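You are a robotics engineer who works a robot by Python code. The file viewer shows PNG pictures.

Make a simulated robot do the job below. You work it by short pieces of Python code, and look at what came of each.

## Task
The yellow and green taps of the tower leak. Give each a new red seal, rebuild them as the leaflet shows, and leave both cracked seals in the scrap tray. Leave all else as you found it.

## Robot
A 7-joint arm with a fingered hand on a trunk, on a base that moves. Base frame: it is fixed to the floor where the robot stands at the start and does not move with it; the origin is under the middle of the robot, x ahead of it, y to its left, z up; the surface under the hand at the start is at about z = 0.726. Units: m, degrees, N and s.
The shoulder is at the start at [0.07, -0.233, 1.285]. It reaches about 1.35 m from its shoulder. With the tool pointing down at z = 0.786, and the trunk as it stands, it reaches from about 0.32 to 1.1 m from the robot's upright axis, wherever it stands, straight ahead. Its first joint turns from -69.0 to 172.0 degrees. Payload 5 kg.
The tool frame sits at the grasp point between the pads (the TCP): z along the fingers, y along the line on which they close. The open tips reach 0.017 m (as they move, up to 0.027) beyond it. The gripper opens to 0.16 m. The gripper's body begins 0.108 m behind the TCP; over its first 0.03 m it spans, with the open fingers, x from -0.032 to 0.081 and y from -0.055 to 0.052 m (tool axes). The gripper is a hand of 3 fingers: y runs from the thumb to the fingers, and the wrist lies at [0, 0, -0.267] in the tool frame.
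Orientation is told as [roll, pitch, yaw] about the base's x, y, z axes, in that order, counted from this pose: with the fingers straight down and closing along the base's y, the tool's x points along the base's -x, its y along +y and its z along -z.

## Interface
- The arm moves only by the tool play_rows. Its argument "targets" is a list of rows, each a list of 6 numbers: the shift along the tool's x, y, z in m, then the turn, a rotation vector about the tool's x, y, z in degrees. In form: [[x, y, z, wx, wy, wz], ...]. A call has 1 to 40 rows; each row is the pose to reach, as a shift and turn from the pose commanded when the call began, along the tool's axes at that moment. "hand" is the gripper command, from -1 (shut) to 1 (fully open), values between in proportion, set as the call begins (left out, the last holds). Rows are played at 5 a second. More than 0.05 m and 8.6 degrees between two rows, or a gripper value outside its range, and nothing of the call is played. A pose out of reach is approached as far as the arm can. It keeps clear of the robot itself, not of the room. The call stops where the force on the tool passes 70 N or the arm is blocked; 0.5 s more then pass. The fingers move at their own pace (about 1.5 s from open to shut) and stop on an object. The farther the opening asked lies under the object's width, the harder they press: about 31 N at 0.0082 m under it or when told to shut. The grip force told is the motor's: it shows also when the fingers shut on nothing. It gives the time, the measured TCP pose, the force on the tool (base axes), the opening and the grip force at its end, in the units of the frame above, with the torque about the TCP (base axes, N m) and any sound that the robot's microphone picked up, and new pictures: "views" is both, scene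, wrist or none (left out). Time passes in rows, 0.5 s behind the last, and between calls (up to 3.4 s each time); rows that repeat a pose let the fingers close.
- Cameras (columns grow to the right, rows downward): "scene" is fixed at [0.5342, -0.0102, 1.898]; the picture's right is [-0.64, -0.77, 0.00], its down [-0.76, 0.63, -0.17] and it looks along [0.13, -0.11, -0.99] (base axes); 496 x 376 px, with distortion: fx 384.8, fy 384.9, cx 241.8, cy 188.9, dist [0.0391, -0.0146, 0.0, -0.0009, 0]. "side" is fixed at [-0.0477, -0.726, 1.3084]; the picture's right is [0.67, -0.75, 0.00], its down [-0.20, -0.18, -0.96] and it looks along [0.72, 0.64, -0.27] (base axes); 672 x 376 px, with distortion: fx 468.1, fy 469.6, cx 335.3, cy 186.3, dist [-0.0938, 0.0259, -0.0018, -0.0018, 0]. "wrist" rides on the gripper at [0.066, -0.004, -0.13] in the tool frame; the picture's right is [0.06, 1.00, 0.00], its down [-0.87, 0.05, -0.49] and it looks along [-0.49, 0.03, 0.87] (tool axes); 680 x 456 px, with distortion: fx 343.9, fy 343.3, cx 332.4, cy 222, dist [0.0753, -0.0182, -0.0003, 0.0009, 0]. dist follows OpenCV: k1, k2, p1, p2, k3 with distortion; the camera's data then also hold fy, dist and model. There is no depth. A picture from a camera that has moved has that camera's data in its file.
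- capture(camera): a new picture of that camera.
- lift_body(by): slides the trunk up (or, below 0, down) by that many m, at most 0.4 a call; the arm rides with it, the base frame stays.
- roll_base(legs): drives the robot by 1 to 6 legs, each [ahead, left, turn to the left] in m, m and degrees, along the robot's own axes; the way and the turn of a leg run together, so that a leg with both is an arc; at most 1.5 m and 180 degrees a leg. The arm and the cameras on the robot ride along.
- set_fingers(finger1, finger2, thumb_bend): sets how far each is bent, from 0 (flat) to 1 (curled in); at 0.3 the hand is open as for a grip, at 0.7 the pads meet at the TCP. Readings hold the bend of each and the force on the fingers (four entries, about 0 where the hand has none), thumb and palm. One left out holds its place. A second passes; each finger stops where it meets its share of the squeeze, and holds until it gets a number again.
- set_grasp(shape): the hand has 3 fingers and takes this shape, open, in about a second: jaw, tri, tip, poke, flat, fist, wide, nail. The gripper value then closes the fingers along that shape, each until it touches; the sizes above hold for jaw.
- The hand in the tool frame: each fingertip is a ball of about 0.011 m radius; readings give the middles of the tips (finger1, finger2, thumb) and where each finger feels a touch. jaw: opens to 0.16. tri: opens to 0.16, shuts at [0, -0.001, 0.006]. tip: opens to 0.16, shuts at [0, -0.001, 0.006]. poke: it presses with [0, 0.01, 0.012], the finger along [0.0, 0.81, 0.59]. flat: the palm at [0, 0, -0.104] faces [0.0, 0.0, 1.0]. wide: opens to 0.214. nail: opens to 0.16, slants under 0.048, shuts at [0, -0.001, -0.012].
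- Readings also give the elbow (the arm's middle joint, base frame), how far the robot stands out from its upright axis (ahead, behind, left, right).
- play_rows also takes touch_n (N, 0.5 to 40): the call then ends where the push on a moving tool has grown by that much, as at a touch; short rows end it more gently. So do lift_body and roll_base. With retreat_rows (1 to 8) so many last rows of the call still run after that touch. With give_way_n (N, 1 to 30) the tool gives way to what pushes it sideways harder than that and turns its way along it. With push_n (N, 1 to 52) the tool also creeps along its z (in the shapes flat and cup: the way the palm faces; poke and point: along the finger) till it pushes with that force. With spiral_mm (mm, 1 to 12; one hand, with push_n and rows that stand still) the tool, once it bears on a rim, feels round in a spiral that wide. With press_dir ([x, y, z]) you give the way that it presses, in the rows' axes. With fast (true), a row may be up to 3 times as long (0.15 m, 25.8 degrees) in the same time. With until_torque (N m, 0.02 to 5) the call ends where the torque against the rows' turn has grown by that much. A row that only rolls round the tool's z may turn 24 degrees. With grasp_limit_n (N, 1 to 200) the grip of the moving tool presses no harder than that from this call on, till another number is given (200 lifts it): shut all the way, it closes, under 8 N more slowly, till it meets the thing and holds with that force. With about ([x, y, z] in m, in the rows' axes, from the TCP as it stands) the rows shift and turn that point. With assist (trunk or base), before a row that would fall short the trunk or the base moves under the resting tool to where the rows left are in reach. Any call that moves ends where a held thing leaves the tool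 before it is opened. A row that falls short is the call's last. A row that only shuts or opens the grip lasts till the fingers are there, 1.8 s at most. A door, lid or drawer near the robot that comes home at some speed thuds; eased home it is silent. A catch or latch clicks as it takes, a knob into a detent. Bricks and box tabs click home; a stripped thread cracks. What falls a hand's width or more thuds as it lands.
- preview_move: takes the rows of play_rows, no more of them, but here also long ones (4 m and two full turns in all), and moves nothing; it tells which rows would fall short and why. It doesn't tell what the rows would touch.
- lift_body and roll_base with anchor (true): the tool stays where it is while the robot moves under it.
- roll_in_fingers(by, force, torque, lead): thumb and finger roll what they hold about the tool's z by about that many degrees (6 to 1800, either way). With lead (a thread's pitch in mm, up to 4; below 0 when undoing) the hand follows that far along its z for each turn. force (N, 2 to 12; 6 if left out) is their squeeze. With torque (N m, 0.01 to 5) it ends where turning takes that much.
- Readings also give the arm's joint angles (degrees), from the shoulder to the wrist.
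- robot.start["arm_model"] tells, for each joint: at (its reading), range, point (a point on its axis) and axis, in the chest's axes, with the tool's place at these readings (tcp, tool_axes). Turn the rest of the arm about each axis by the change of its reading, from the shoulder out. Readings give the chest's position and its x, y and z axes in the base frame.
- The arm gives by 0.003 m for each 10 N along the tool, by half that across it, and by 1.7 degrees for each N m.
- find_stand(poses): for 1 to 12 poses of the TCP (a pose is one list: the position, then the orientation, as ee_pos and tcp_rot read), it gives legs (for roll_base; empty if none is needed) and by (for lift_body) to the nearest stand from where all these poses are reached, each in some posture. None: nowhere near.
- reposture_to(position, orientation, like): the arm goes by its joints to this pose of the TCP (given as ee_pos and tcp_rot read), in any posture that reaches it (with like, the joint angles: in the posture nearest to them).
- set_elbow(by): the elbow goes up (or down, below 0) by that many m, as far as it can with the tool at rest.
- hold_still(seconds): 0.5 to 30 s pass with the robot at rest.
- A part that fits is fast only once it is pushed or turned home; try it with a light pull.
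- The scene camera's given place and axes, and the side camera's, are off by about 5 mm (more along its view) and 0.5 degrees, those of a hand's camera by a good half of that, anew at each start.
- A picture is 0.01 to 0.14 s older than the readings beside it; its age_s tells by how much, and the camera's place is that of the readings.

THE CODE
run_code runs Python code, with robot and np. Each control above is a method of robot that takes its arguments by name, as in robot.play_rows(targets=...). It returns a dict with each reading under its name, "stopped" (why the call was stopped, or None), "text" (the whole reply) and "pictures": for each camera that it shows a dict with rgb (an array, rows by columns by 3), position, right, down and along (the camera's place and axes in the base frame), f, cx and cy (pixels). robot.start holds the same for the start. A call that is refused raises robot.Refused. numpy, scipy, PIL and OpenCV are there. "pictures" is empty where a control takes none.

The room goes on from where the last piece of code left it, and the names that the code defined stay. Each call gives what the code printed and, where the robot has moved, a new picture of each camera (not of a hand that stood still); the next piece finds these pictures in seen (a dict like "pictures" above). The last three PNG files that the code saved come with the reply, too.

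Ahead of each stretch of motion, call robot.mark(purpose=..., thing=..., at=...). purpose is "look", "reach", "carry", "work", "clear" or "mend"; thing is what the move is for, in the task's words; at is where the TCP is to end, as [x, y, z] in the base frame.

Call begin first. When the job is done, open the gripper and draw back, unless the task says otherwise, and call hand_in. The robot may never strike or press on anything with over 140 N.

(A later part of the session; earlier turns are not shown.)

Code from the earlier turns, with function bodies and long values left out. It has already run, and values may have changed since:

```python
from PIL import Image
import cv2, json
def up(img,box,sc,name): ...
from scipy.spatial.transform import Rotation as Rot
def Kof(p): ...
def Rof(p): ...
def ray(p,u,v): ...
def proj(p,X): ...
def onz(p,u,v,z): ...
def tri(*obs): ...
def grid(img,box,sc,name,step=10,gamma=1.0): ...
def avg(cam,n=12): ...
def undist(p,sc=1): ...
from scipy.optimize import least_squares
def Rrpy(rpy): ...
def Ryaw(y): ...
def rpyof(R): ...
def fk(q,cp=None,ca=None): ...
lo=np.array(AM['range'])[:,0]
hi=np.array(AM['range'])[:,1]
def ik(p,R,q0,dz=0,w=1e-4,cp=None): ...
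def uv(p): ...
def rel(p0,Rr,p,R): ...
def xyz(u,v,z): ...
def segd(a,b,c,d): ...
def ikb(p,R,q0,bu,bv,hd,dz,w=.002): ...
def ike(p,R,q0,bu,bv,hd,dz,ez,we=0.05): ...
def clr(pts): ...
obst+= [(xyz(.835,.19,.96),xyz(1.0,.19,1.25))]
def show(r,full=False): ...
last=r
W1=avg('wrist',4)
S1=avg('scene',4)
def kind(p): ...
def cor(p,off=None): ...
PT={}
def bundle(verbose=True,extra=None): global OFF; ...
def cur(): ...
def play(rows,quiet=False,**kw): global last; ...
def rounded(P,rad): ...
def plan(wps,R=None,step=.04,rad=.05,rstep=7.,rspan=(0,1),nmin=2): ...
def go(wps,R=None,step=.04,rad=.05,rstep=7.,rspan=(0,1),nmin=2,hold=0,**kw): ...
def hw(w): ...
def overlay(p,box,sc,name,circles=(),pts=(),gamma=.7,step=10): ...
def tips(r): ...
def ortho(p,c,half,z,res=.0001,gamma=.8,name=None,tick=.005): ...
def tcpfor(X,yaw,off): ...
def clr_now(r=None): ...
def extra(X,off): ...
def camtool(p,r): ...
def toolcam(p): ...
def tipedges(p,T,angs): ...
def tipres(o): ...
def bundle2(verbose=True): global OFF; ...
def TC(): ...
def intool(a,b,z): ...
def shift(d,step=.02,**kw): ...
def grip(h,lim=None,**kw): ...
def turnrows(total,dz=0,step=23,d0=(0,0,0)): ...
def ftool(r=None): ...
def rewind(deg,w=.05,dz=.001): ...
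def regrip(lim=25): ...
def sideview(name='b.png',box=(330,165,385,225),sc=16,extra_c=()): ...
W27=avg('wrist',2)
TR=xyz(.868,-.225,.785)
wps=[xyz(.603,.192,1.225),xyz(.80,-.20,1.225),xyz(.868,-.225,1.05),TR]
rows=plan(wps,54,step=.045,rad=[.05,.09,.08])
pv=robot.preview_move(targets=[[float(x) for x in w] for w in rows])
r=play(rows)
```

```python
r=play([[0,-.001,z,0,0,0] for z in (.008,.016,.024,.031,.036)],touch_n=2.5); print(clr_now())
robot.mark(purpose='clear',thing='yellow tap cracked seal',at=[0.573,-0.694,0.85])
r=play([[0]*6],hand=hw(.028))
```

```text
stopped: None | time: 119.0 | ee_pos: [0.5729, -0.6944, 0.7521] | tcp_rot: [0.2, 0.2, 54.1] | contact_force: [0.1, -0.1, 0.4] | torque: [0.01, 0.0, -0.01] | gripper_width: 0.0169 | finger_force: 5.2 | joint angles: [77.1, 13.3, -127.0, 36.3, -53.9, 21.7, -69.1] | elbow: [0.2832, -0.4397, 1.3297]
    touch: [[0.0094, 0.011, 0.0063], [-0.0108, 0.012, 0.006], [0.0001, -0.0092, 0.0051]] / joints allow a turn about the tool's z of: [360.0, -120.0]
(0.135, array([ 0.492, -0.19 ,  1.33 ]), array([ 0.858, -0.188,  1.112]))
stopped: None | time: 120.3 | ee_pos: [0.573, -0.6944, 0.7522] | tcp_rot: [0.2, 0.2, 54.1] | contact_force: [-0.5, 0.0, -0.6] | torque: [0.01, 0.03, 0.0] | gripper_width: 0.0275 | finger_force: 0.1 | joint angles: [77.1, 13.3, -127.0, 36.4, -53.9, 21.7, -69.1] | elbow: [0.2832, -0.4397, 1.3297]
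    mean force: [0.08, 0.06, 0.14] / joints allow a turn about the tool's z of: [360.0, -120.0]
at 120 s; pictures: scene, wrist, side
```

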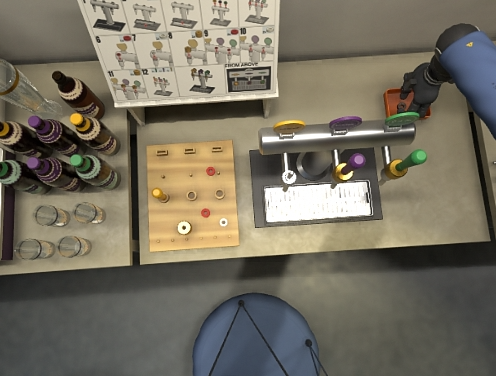

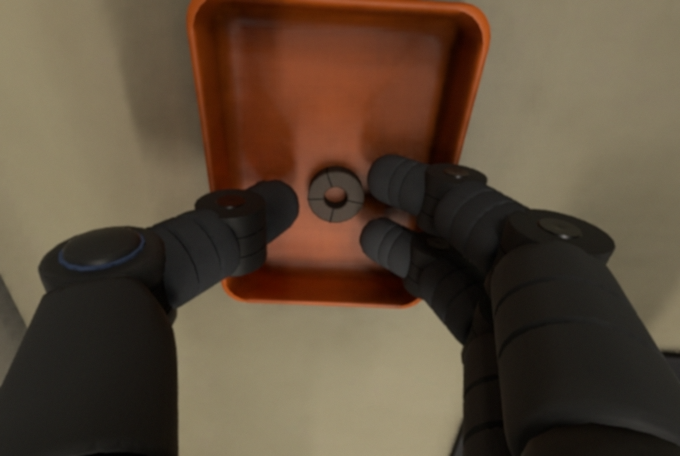

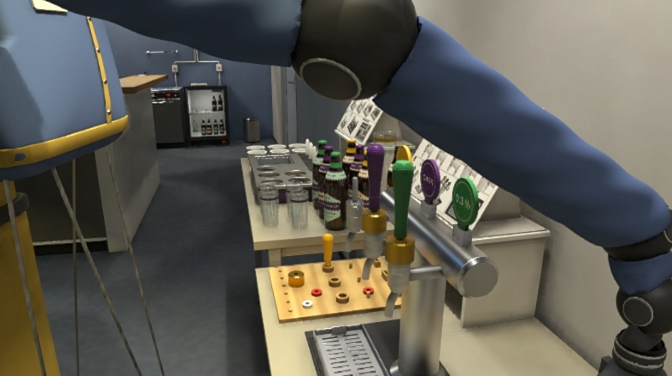

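```python
p,R=cur()
S1p=PT['seal1'].copy(); t=tcpfor([S1p[0],S1p[1],0.82],22,[0,.0025,0])
robot.mark(purpose='reach',thing='new red seal',at=[float(t[0]),float(t[1]),0.751])
wps=[xyz(.868,-.225,1.05),xyz(.80,-.19,1.23),xyz(.66,.37,1.23),t+[0,0,.2],t]
rows=plan(wps,22,step=.047,rad=[.08,.09,.09,.08],rspan=(.3,.8)); print(len(rows))
r=play(rows,hand=hw(.036)) if len(rows)<=40 else None
print(clr_now())
def predict(p,R):
    cp=np.array(last['chest position']);ca=last['chest axes'];q0=np.array(last['joint angles'])
    pf,Rf,_=fk(q0,cp,ca);pc,Rc=cur()
    def f(q):
        a,b,_=fk(q,cp,ca); return np.r_[a-pf-(p-pc),0.3*Rot.from_matrix(b@Rf.T@Rc@R.T).as_rotvec(),.002*np.radians(q-q0)]
    q=least_squares(f,np.clip(q0,lo+.01,hi-.01),bounds=(lo,hi),x_scale=30).x; pts=fk(q,cp,ca)[2]; return q.round(0),round(clr(pts),3),uv(pts[3]).round(3)
print(predict(np.r_[t[:2],.751],Ryaw(22)))
W28=avg('wrist',2); overlay(W28,(270,100,400,230),8,'a.png',[(PT['seal1'],.0135)],[PT['seal1'],PT['peg1']])
```

```text
33
stopped: None | time: 127.5 | ee_pos: [0.7891, -0.0957, 0.8179] | tcp_rot: [-0.4, 0.1, 22.2] | contact_force: [0.0, 1.3, 0.3] | torque: [0.0, 0.0, 0.0] | gripper_width: 0.0356 | finger_force: 0.0 | joint angles: [84.2, -12.1, -122.4, 75.0, -58.7, 1.5, 17.6] | elbow: [0.4767, -0.2805, 1.4033]
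    joints allow a turn about the tool's z of: [170.0, -110.0]
(0.156, array([0.553, 0.056, 1.403]), array([0.686, 0.394, 1.181]))
(array([  79.,  -14., -126.,   68.,  -56.,    1.,   15.]), np.float64(0.117), array([0.543, 0.074, 1.355]))
at 128 s; pictures: scene, wrist, side, a.png
```

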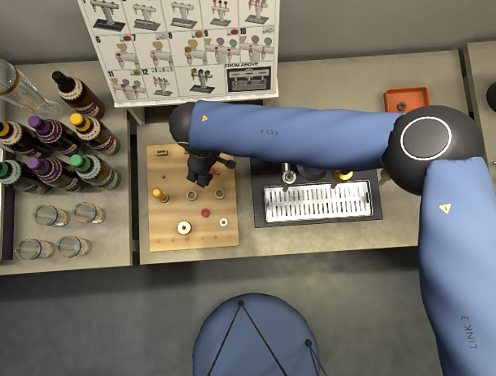

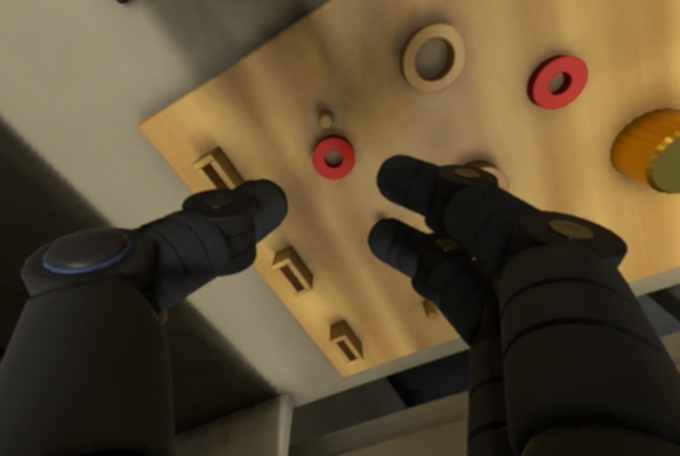

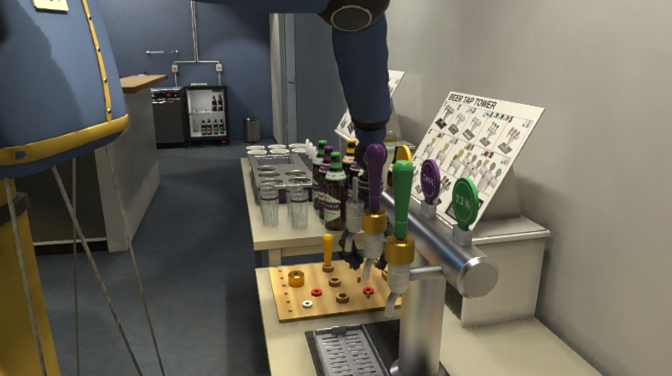

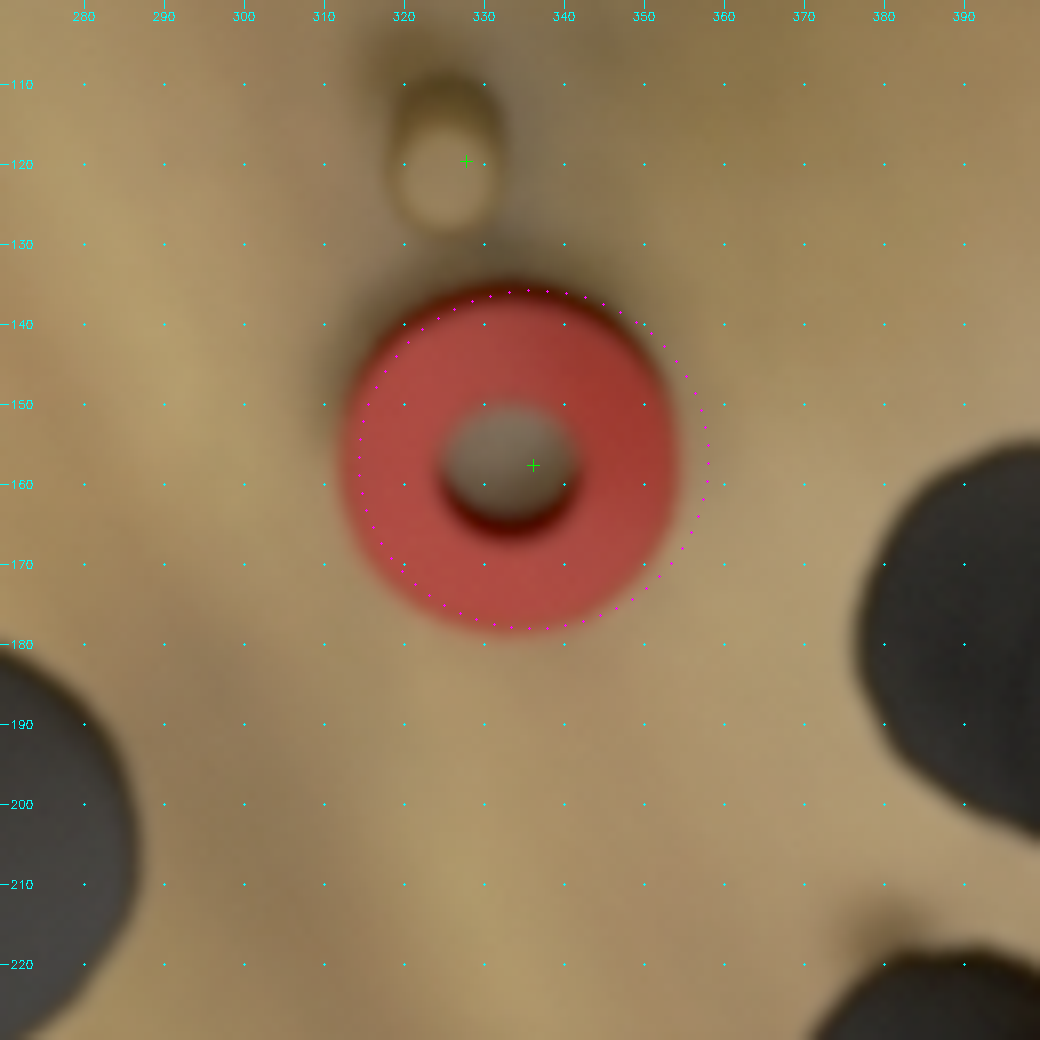

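```python
p,R=cur(); c=intool(333.3,158.5,p[2]-.7405); print(c)
dx,dy=c[0],c[1]-.0022
r=play([[dx*.6,dy*.6,.01,0,0,0],[dx,dy,.03,0,0,0],[dx,dy,.048,0,0,0],[dx,dy,.058,0,0,0]],hand=hw(.031))
def redfit(W,zt,box=(280,150,395,260)):
    a=W['rgb'].astype(float); m=((a[...,0]-1.6*a[...,1]>12)&(a[...,0]>.55*np.percentile(a[box[1]:box[3],box[0]:box[2],0][(a[...,0]-1.6*a[...,1]>12)[box[1]:box[3],box[0]:box[2]]],70))).astype(np.uint8)
    mm=np.zeros_like(m); mm[box[1]:box[3],box[0]:box[2]]=m[box[1]:box[3],box[0]:box[2]]
    cs,h=cv2.findContours(mm,cv2.RETR_CCOMP,cv2.CHAIN_APPROX_NONE); out=[]
    for c,hh in zip(cs,h[0]):
        if len(c)>25: e=cv2.fitEllipse(c); out.append((hh[3]>=0,np.round(e[0],1),np.round(e[1],1),intool(*e[0],zt)))
    return out
W29=avg('wrist',2); p,R=cur()
for o in redfit(W29,p[2]-.7405): print(o)
print(clr_now())
```

```text
[-0.0021  0.0009  0.0774]
stopped: None | time: 129.4 | ee_pos: [0.792, -0.0959, 0.7595] | tcp_rot: [-0.4, 0.1, 22.2] | contact_force: [0.1, -0.4, -0.1] | torque: [0.03, -0.01, 0.01] | gripper_width: 0.0309 | finger_force: 0.1 | joint angles: [76.8, -12.1, -120.1, 67.9, -60.2, -2.9, 11.2] | elbow: [0.4673, -0.2709, 1.3371]
    joints allow a turn about the tool's z of: [180.0, -200.0]
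(np.False_, array([338.2, 193.4]), array([51.2, 57. ]), array([0.0012, 0.0027, 0.019 ]))
(np.True_, array([338.1, 194.4]), array([21.5, 23.4]), array([0.0006, 0.0027, 0.019 ]))
(0.114, array([0.539, 0.061, 1.337]), array([0.697, 0.394, 1.123]))
at 129 s; pictures: scene, wrist, side
```

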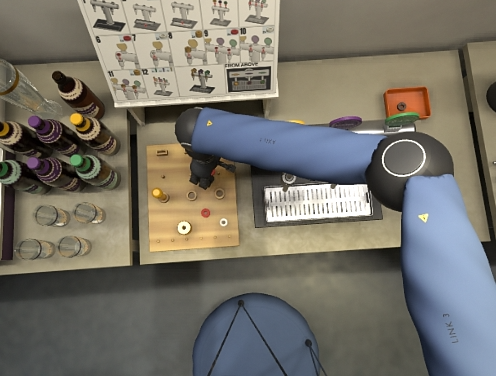

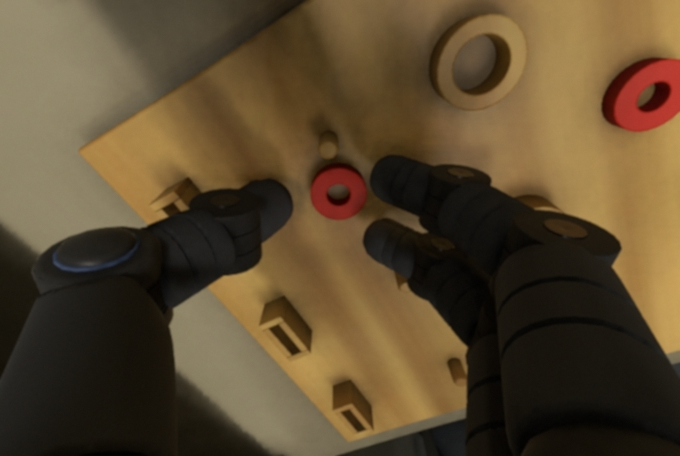

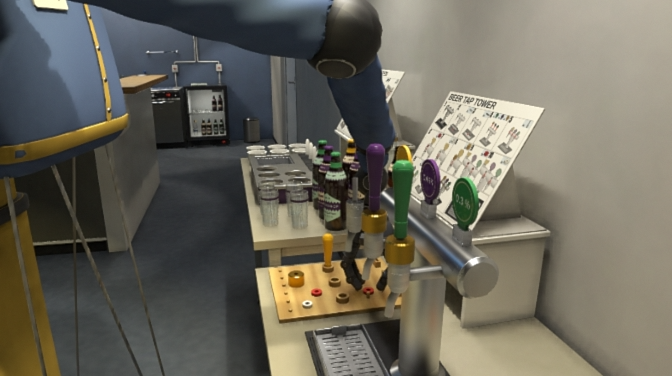

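```python
r=play([[.0005,.0003,z,0,0,0] for z in (.004,.007,.010,.013)],touch_n=2); print(clr_now(),r['finger forces'])
r=grip(-1,7)
W30=avg('wrist',2)
robot.mark(purpose='carry',thing='new red seal',at=[0.602,-0.202,1.06])
r=play([[0,0,-z,0,0,0] for z in (.004,.010,.018)]); print(r['finger forces'],r['fingertips'])
W31=avg('wrist',2)
a=np.hstack([W30['rgb'][130:280,270:400],W31['rgb'][130:280,270:400]]); Image.fromarray((255*(a/255.)**.6).astype(np.uint8)).resize((1300,750),Image.BICUBIC).save('a.png')
```

```text
stopped: stopped in row 4: the force on the tool changed by as much as was asked; the commanded pose now lies on the row's line, as far along as the tool got | time: 130.9 | ee_pos: [0.791, -0.0969, 0.7503] | tcp_rot: [-0.4, 0.0, 22.2] | contact_force: [-0.9, 0.0, 0.2] | torque: [-0.02, 0.01, -0.01] | gripper_width: 0.031 | finger_force: 0.0 | joint angles: [74.4, -11.4, -117.4, 66.4, -62.0, -5.3, 8.7] | elbow: [0.4595, -0.2675, 1.3179]
    touch: [-, -, [-0.0006, -0.0317, 0.0184]] / joints allow a turn about the tool's z of: [180.0, -200.0]
(0.102, array([0.534, 0.055, 1.317]), array([0.701, 0.39 , 1.114])) [0.1, 0.1, 0.1, 0.0, 0.5, 0.1]
stopped: None | time: 132.2 | ee_pos: [0.7914, -0.0964, 0.7503] | tcp_rot: [-0.3, 0.0, 22.2] | contact_force: [0.7, -0.3, 0.6] | torque: [-0.03, -0.01, 0.0] | gripper_width: 0.0155 | finger_force: 4.9 | joint angles: [74.4, -11.4, -117.4, 66.3, -62.0, -5.2, 8.6] | elbow: [0.4603, -0.2701, 1.3177]
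    mean force: [0.08, 0.04, 0.33] / touch: [[0.0091, 0.0108, 0.0106], [-0.0091, 0.0129, 0.0107], [-0.0006, -0.0106, 0.0111]] / joints allow a turn about the tool's z of: [180.0, -200.0]
    [1.1, 1.2, 0.1, 0.1, 2.4, 0.0] [[0.0149, 0.0166, 0.0057], [-0.0157, 0.0185, 0.0058], [-0.0003, -0.0192, 0.0042]]
stopped: stopped in row 3: the held thing left the tool; the commanded pose is now the measured one | time: 133.3 | ee_pos: [0.7911, -0.097, 0.7597] | tcp_rot: [-0.3, 0.0, 22.2] | contact_force: [-0.3, -0.4, 0.7] | torque: [0.01, -0.01, 0.01] | gripper_width: 0.0001 | finger_force: 0.9 | joint angles: [75.0, -11.0, -116.8, 67.5, -62.6, -5.4, 9.1] | elbow: [0.4594, -0.2734, 1.3232]
    joints allow a turn about the tool's z of: [180.0, -200.0]
[0.0, 0.1, 0.0, 0.1, 0.0, 0.0] [[0.015, 0.0099, 0.006], [-0.0151, 0.012, 0.0076], [0.0001, -0.0128, 0.0048]]
at 133 s; pictures: scene, wrist, side, a.png
```

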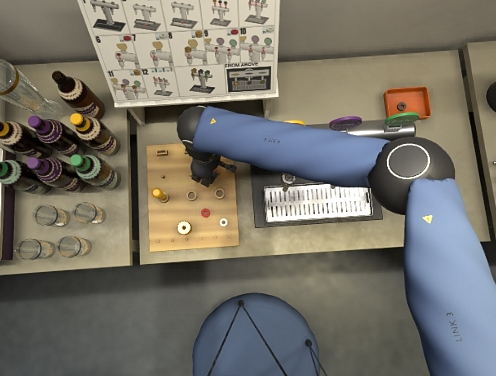

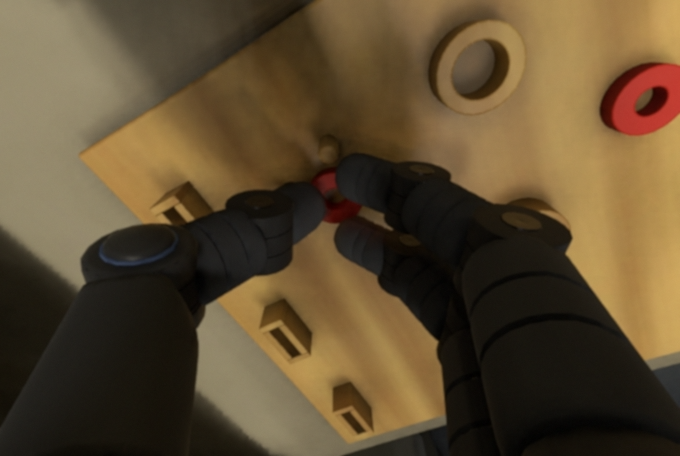

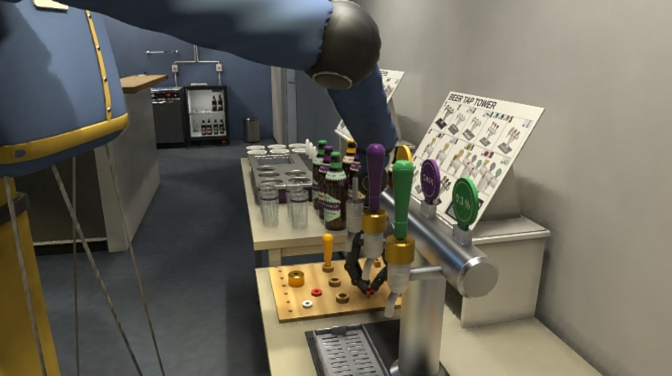

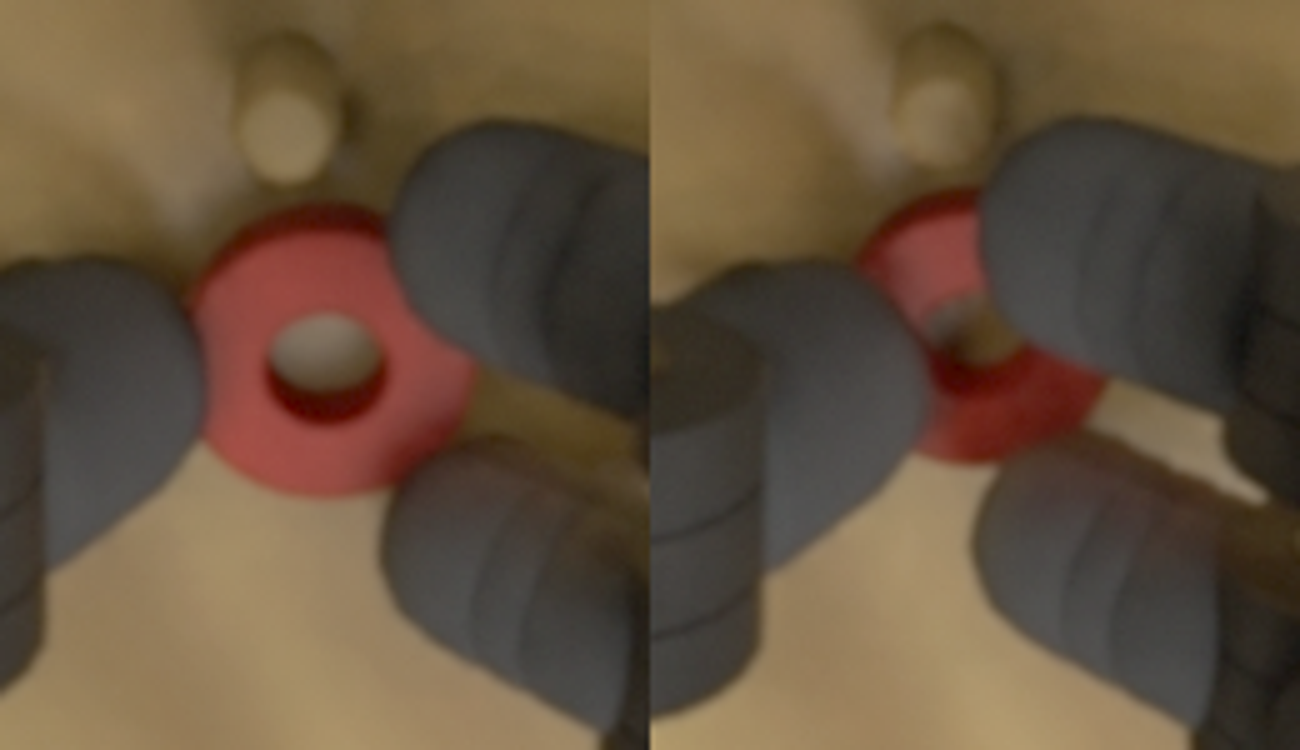

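```python
robot.mark(purpose='mend',thing='new red seal',at=[0.79,-0.095,0.745])
r=play([[0,0,-.012,0,0,0],[0,0,-.026,0,0,0],[0,0,-.032,0,0,0]])
last=robot.set_grasp(shape='nail'); print(last['text'])
r=grip(hw(.038)); print(r['text'])
W32=avg('wrist',2); p,R=cur()
for o in redfit(W32,p[2]-.740,(290,130,390,230)): print(o)
print(clr_now())
```

```text
stopped: None | time: 134.3 | ee_pos: [0.7899, -0.0952, 0.7919] | tcp_rot: [-0.4, -0.1, 22.2] | contact_force: [-0.4, 0.3, -1.4] | torque: [-0.01, 0.0, -0.02] | gripper_width: 0.0001 | finger_force: 6.9 | joint angles: [77.0, -10.0, -115.0, 71.0, -64.6, -5.5, 11.0] | elbow: [0.4599, -0.2855, 1.3394]
    joints allow a turn about the tool's z of: [170.0, -200.0]
time: 135.2
ee_pos: [0.79, -0.0952, 0.7917]
tcp_rot: [-0.3, 0.0, 22.2]
contact_force: [-0.2, -0.1, 0.4]
torque: [0.0, 0.01, 0.01]
gripper_width: 0.1588
finger_force: 0.0
shape: nail
bend: [0.35, 0.35, 0.32]
finger forces: [0.0, 0.0, 0.0, 0.0, 0.0, 0.0]
fingertips: [[0.0151, 0.0788, 0.0108], [-0.0149, 0.0779, 0.0097], [-0.0002, -0.0861, 0.0083]]
joint angles: [77.0, -10.0, -115.0, 70.9, -64.6, -5.4, 10.9]
elbow: [0.4578, -0.286, 1.3419]
trunk travel left (down, up): [-0.87, 0.07]
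robot x, y, heading: [0.1499, 0.2377, -49.4]
stands out: [0.769, 0.28, 0.33, 0.314]
chest position: [0.1505, 0.2298, 1.4799]
chest axes: [[0.648, -0.7616, -0.0049], [0.7616, 0.648, 0.0004], [0.0029, -0.004, 1.0]]
stopped: None | time: 138.0 | ee_pos: [0.79, -0.0953, 0.7917] | tcp_rot: [-0.3, 0.0, 22.2] | contact_force: [0.1, 0.5, -0.3] | torque: [-0.02, -0.03, 0.01] | gripper_width: 0.0393 | finger_force: 0.1 | joint angles: [77.0, -10.0, -115.0, 70.9, -64.6, -5.4, 10.9] | elbow: [0.4578, -0.286, 1.3419]
    mean force: [0.1, 0.01, 0.15] / joints allow a turn about the tool's z of: [170.0, -200.0]
    [0.1, 0.0, 0.0, 0.2, 0.0, 0.0] [[0.0158, 0.0304, -0.0125], [-0.0148, 0.0298, -0.0122], [0.0001, -0.032, -0.0136]]
time: 138.0
ee_pos: [0.79, -0.0953, 0.7917]
tcp_rot: [-0.3, 0.0, 22.2]
contact_force: [0.1, 0.5, -0.3]
mean force: [0.1, 0.01, 0.15]
torque: [-0.02, -0.03, 0.01]
gripper_width: 0.0393
finger_force: 0.1
shape: nail
bend: [0.65, 0.65, 0.5]
finger forces: [0.1, 0.0, 0.0, 0.2, 0.0, 0.0]
fingertips: [[0.0158, 0.0304, -0.0125], [-0.0148, 0.0298, -0.0122], [0.0001, -0.032, -0.0136]]
joint angles: [77.0, -10.0, -115.0, 70.9, -64.6, -5.4, 10.9]
elbow: [0.4578, -0.286, 1.3419]
joints allow a turn about the tool's z of: [170.0, -200.0]
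trunk travel left (down, up): [-0.87, 0.07]
robot x, y, heading: [0.1499, 0.2377, -49.4]
stands out: [0.76, 0.28, 0.33, 0.314]
chest position: [0.1505, 0.2298, 1.4799]
chest axes: [[0.648, -0.7616, -0.0049], [0.7616, 0.648, 0.0004], [0.0029, -0.004, 1.0]]
(np.False_, array([330.5, 173.4]), array([44.7, 47.7]), array([-0.0019, -0.0007,  0.0517]))
(np.True_, array([330.7, 174.4]), array([18.8, 19.7]), array([-0.0025, -0.0006,  0.0517]))
(0.123, array([0.541, 0.04 , 1.342]), array([0.698, 0.389, 1.155]))
at 138 s; pictures: scene, wrist, side
```

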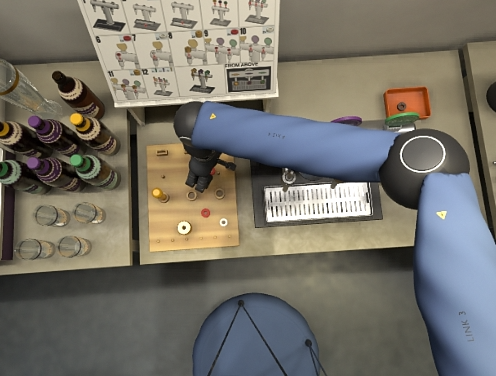

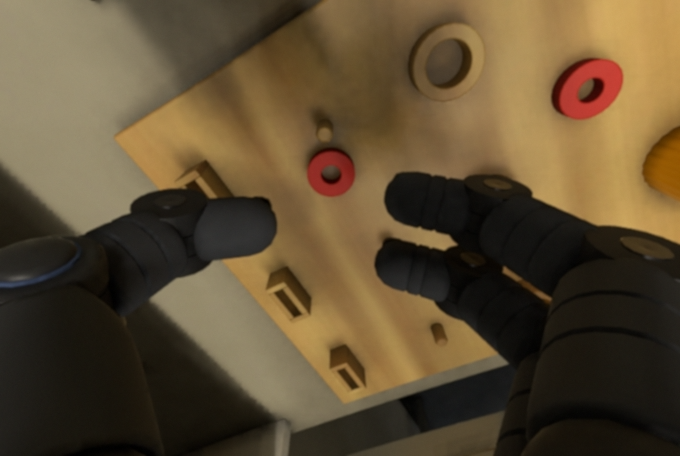

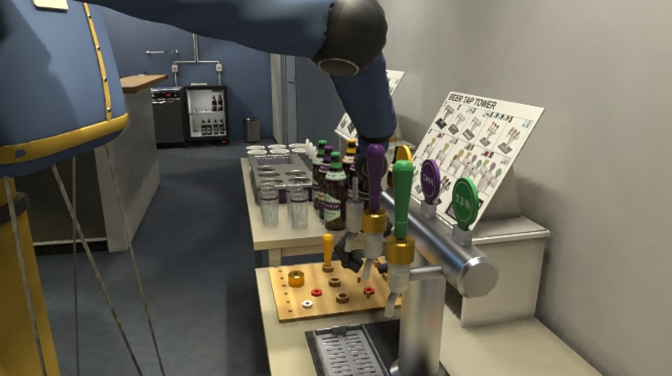

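```python
W32=avg('wrist',8)
overlay(W32,(170,130,490,330),5,'a.png',[(t,.011,'ball') for t in tips(last)],[],gamma=.45,step=20)
for nm,a,b in [('slot1',205,182),('slot2',289,300),('peg',324,134)]: print(nm,intool(a,b,p[2]-.748))
D=avg('side',6); grid(D['rgb'],(325,225,405,305),12,'b.png',10,.5)
```

```text
slot1 [-0.0083 -0.0674  0.0437]
slot2 [-0.089  -0.0224  0.0437]
peg [ 0.0219 -0.0055  0.0437]
at 138 s; pictures: a.png, b.png
```

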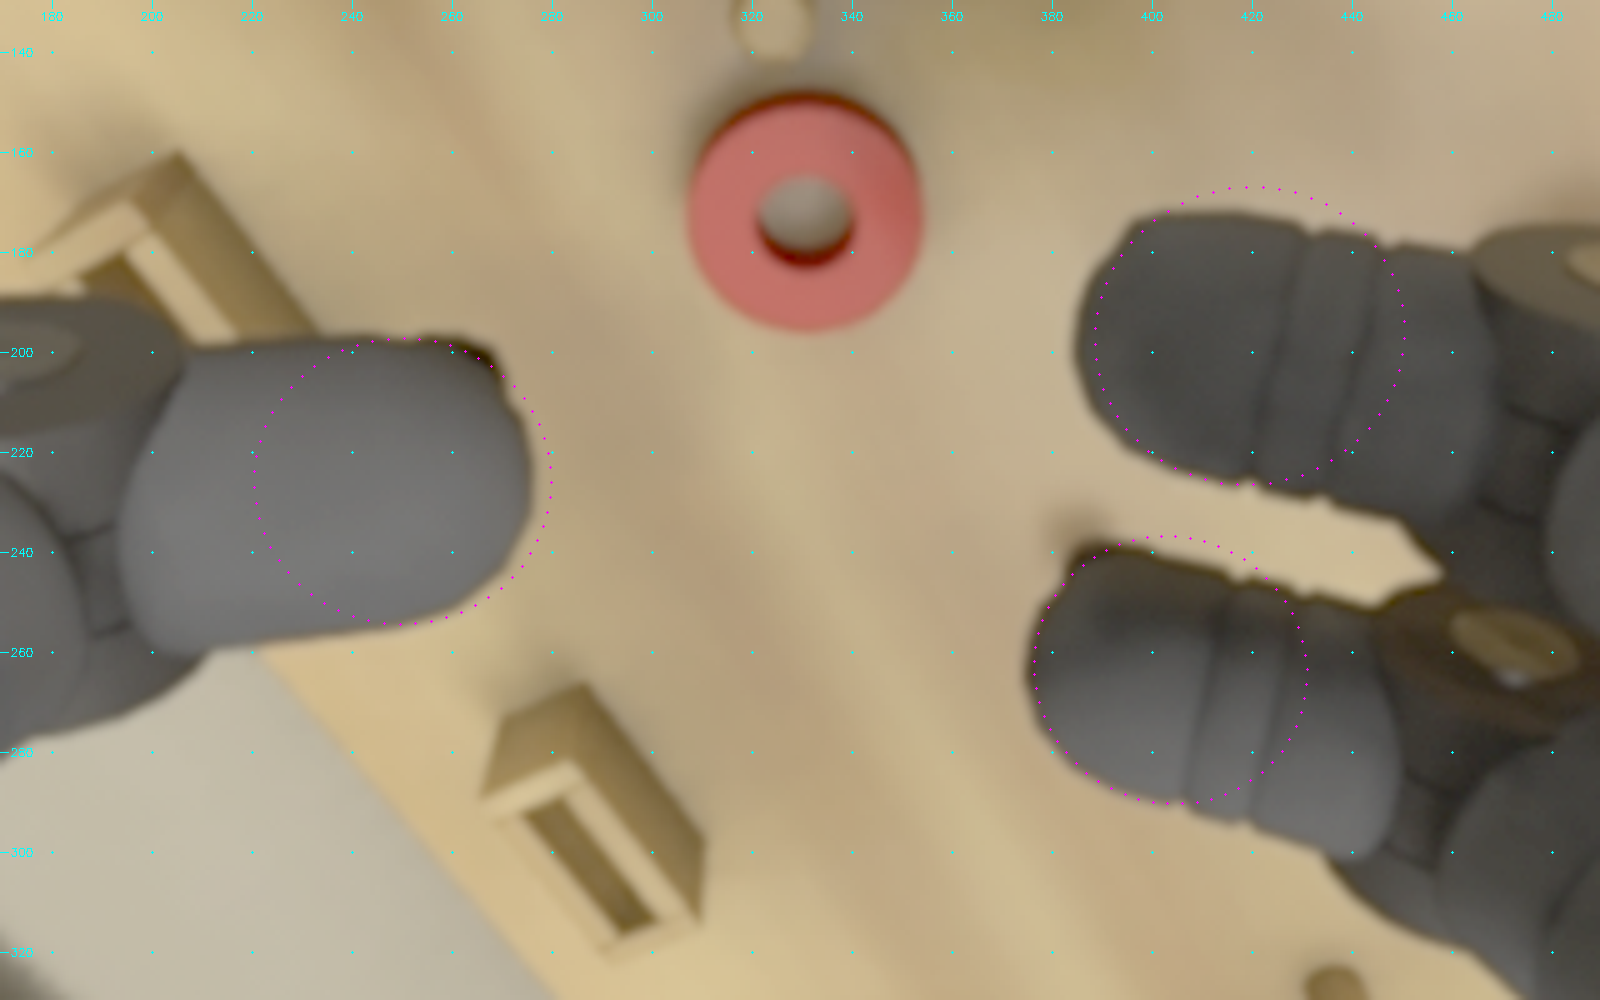

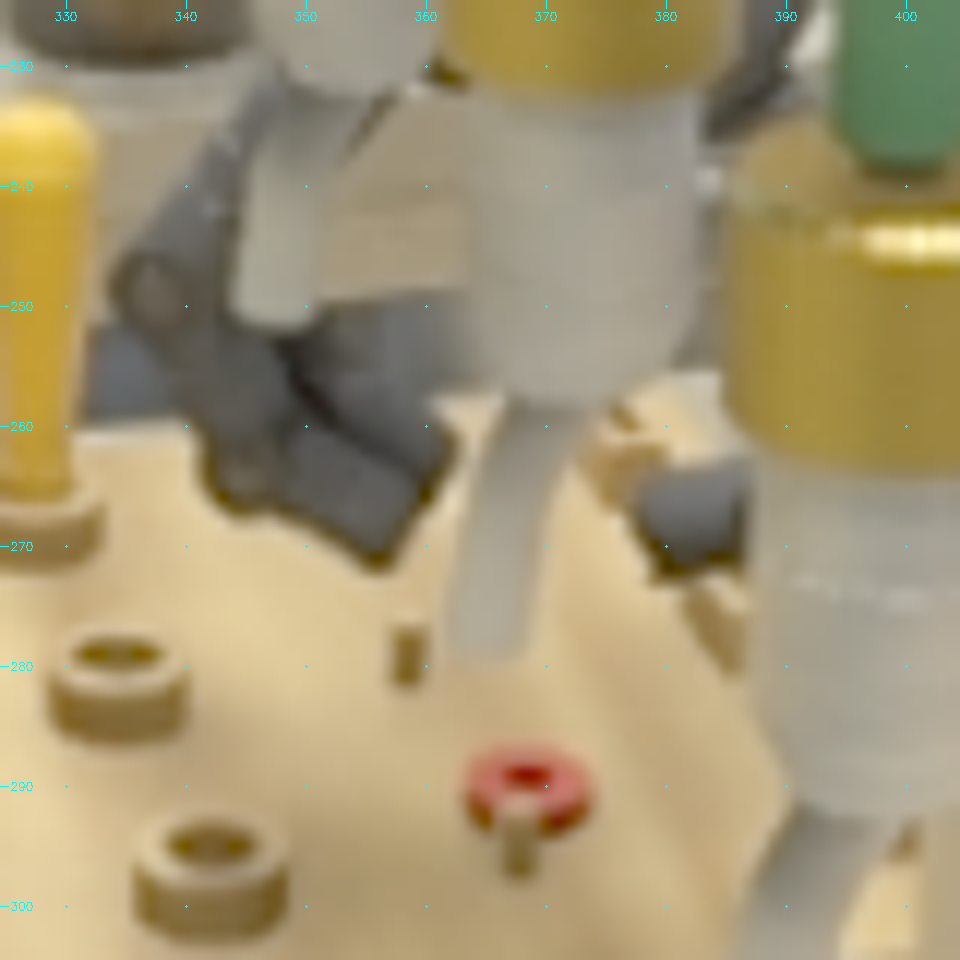

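```python
robot.mark(purpose='reach',thing='new red seal',at=[0.792,-0.095,0.736])
dx,dy=-.0022,-.0004
r=play([[dx*.6,dy,.012,0,0,0],[dx,dy,.028,0,0,0],[dx,dy,.040,0,0,0],[dx,dy,.044,0,0,0]],hand=hw(.035))
r=play([[0,0,z,0,0,0] for z in (.004,.008,.012,.016,.02)],touch_n=3); print(clr_now(),r['finger forces'],r['fingertips'])
W33=avg('wrist',4); p,R=cur()
overlay(W33,(240,150,440,300),7,'a.png',[(t,.011,'ball') for t in tips(last)],[],gamma=.45,step=20)
for o in redfit(W33,p[2]-.740,(290,170,390,270)): print(o)
```

```text
stopped: None | time: 139.1 | ee_pos: [0.7937, -0.0955, 0.7489] | tcp_rot: [-0.3, 0.0, 22.2] | contact_force: [0.2, 0.2, 0.6] | torque: [0.0, 0.01, 0.02] | gripper_width: 0.0341 | finger_force: 0.1 | joint angles: [73.8, -11.4, -116.8, 65.9, -62.4, -5.8, 8.1] | elbow: [0.4613, -0.2678, 1.3127]
    joints allow a turn about the tool's z of: [180.0, -200.0]
stopped: stopped in row 5: the force on the tool changed by as much as was asked; the commanded pose now lies on the row's line, as far along as the tool got | time: 140.8 | ee_pos: [0.7929, -0.096, 0.731] | tcp_rot: [-0.3, 0.1, 22.0] | contact_force: [-0.8, -0.1, -0.2] | torque: [-0.04, -0.02, -0.02] | gripper_width: 0.0341 | finger_force: 0.1 | joint angles: [72.6, -11.8, -117.4, 64.3, -61.6, -6.1, 7.2] | elbow: [0.4592, -0.2611, 1.3002]
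    touch: [-, -, [-0.007, -0.0637, -0.0183]] / joints allow a turn about the tool's z of: [190.0, -200.0]
(0.094, array([0.529, 0.06 , 1.301]), array([0.701, 0.39 , 1.095])) [0.1, 0.1, 0.0, 0.1, 0.6, 0.0] [[0.0149, 0.0281, -0.0121], [-0.0148, 0.0282, -0.0106], [-0.0005, -0.0286, -0.0131]]
(np.False_, array([333.5, 222.6]), array([57.6, 66.6]), array([ 0.0011,  0.0004, -0.009 ]))
(np.True_, array([333.4, 223.9]), array([24.1, 27.1]), array([ 0.0006,  0.0004, -0.009 ]))
at 141 s; pictures: scene, wrist, side, a.png
```

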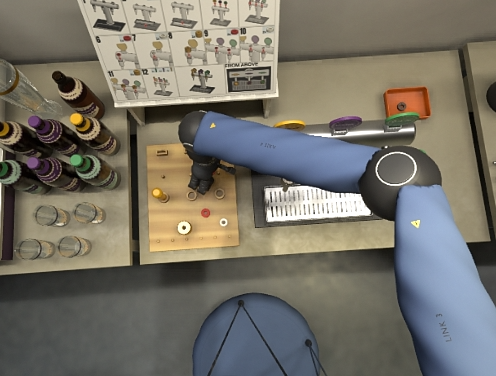

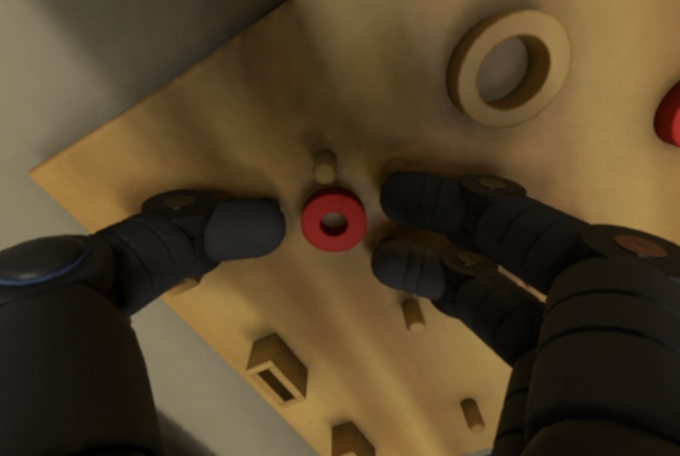

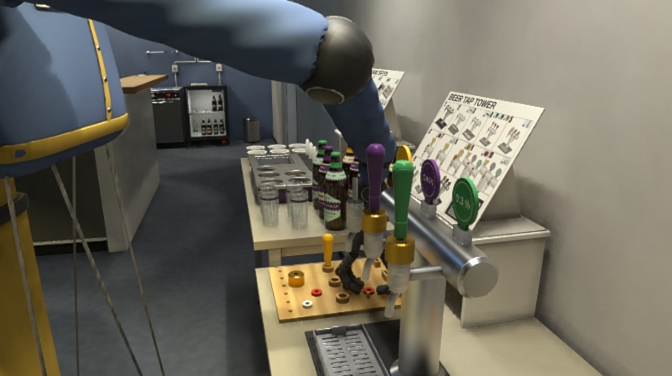

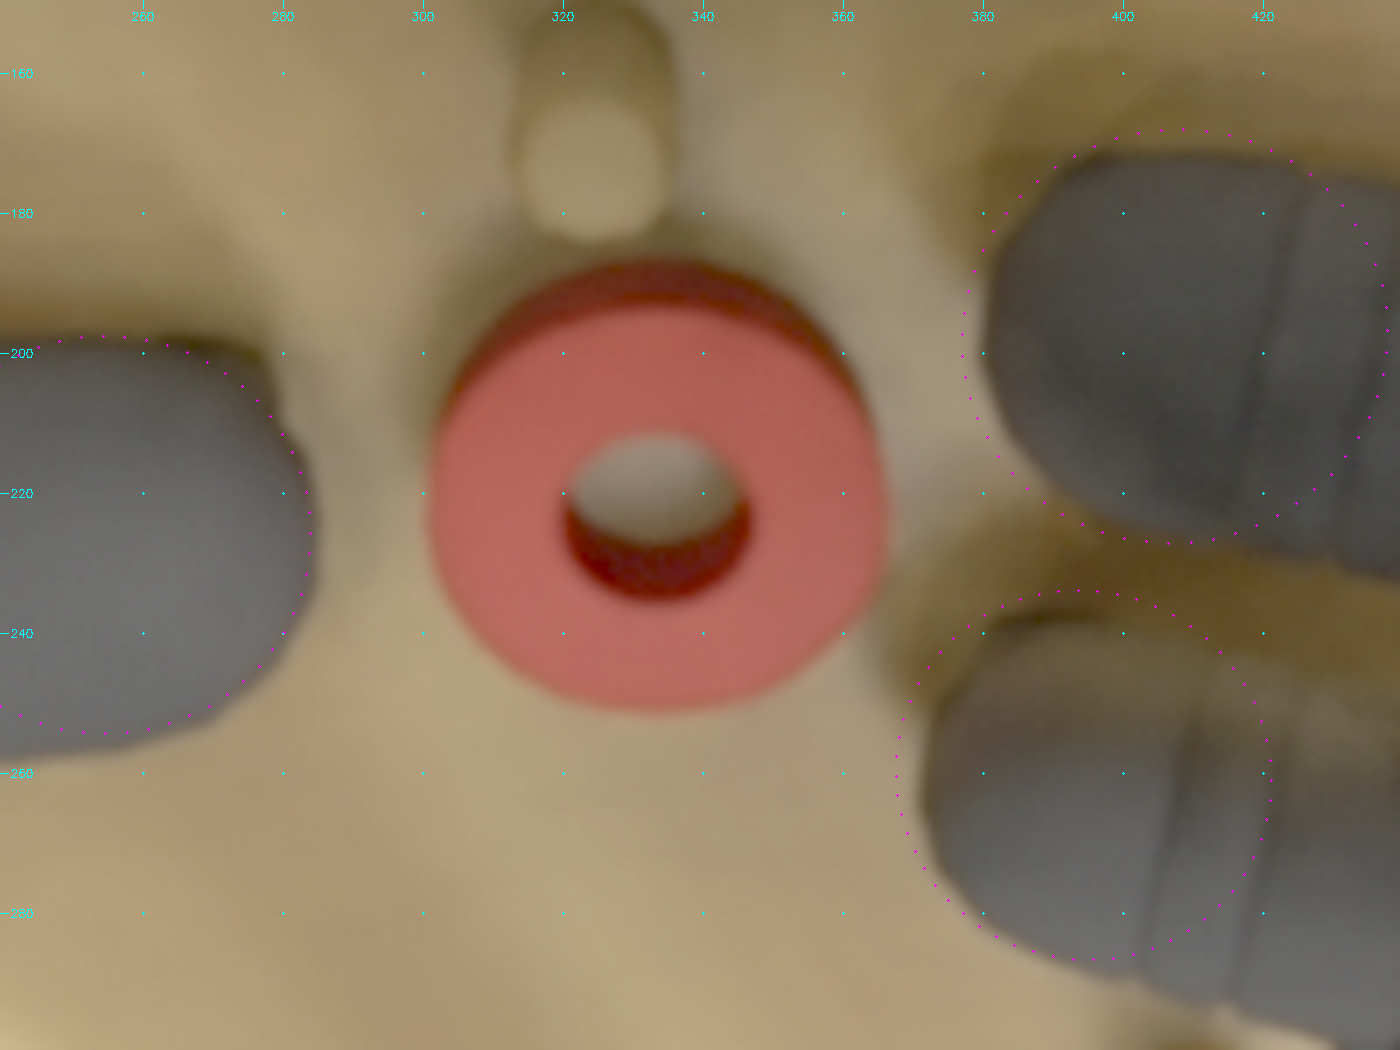

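```python
r=play([[0]*6]*6,hand=-1,grasp_limit_n=5,push_n=3); print(clr_now(),r['finger forces'],r['fingertips'])
W34=avg('wrist',4)
overlay(W34,(240,150,440,300),7,'a.png',[(t,.011,'ball') for t in tips(last)],[],gamma=.45,step=20)
```

```text
stopped: None | time: 143.6 | ee_pos: [0.793, -0.0965, 0.7318] | tcp_rot: [-0.2, 0.1, 22.1] | contact_force: [-2.1, -0.1, 3.2] | torque: [0.03, 0.04, 0.0] | gripper_width: 0.0143 | finger_force: 5.2 | joint angles: [72.6, -11.9, -117.5, 63.9, -61.6, -5.9, 6.8] | elbow: [0.4576, -0.2642, 1.2996]
    mean force: [-0.99, -0.37, 3.31] / touch: [[0.0091, 0.0095, -0.0028], [-0.009, 0.0092, -0.0036], [0.0029, -0.013, -0.0081]] / joints allow a turn about the tool's z of: [190.0, -200.0]
(0.093, array([0.528, 0.061, 1.301]), array([0.703, 0.39 , 1.095])) [4.4, 2.7, 0.0, 0.1, 5.8, 0.0] [[0.0147, 0.017, -0.0108], [-0.0156, 0.0167, -0.0115], [0.0003, -0.0222, -0.0126]]
at 144 s; pictures: scene, wrist, side, a.png
```

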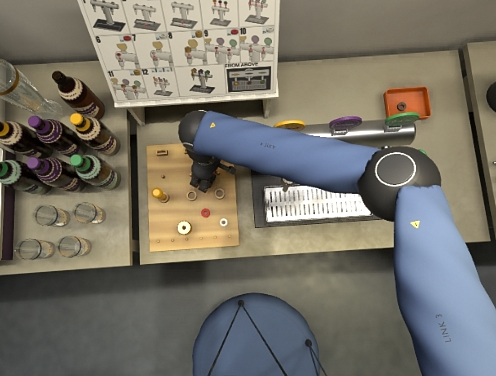

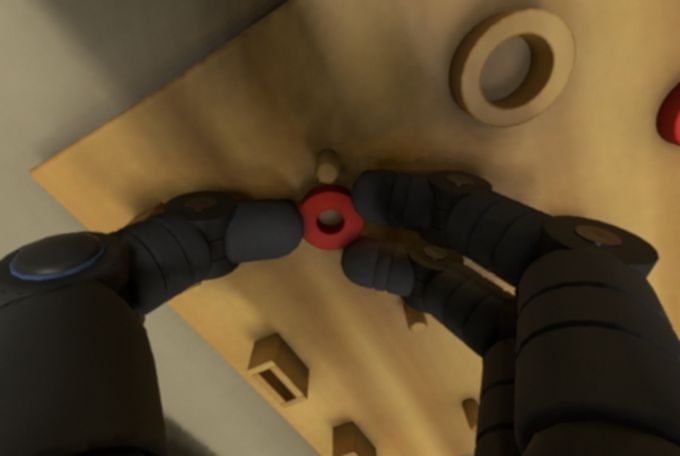

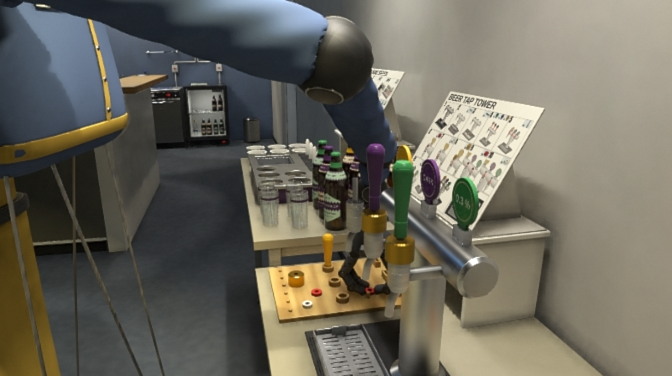

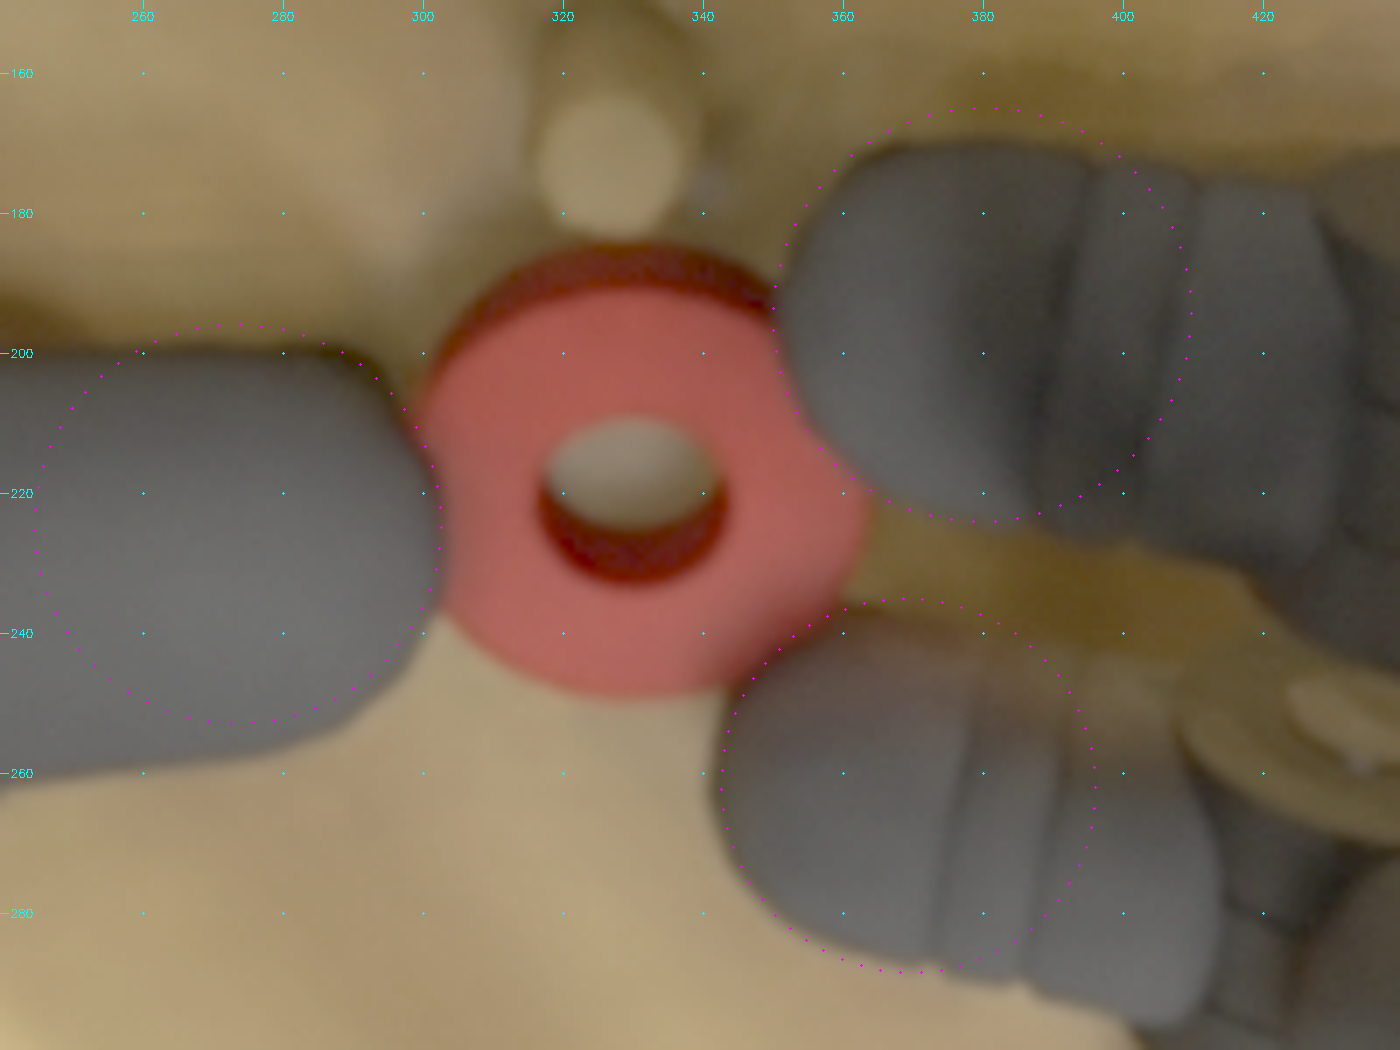

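```python
robot.mark(purpose='carry',thing='new red seal',at=[0.602,-0.202,1.05])
r=play([[0,0,-z,0,0,0] for z in (.004,.012,.020,.028)]); print(r['finger forces'],r['fingertips'])
W35=avg('wrist',4)
overlay(W35,(240,150,440,300),7,'a.png',[],[],gamma=.45,step=20)
```

```text
stopped: None | time: 144.9 | ee_pos: [0.7937, -0.0969, 0.7583] | tcp_rot: [-0.3, 0.0, 22.1] | contact_force: [-0.2, 0.0, -0.9] | torque: [-0.02, 0.01, -0.01] | gripper_width: 0.0135 | finger_force: 5.0 | joint angles: [74.3, -11.0, -116.0, 66.7, -63.2, -6.0, 8.2] | elbow: [0.4549, -0.2732, 1.3151]
    touch: [[0.0085, 0.0099, -0.0033], [-0.0087, 0.0096, -0.0036], [0.0022, -0.0128, -0.0079]] / joints allow a turn about the tool's z of: [180.0, -200.0]
[3.4, 3.1, 0.1, 0.0, 4.3, 0.0] [[0.0147, 0.017, -0.0108], [-0.0156, 0.0167, -0.0115], [0.0003, -0.0222, -0.0126]]
at 145 s; pictures: scene, wrist, side, a.png
```

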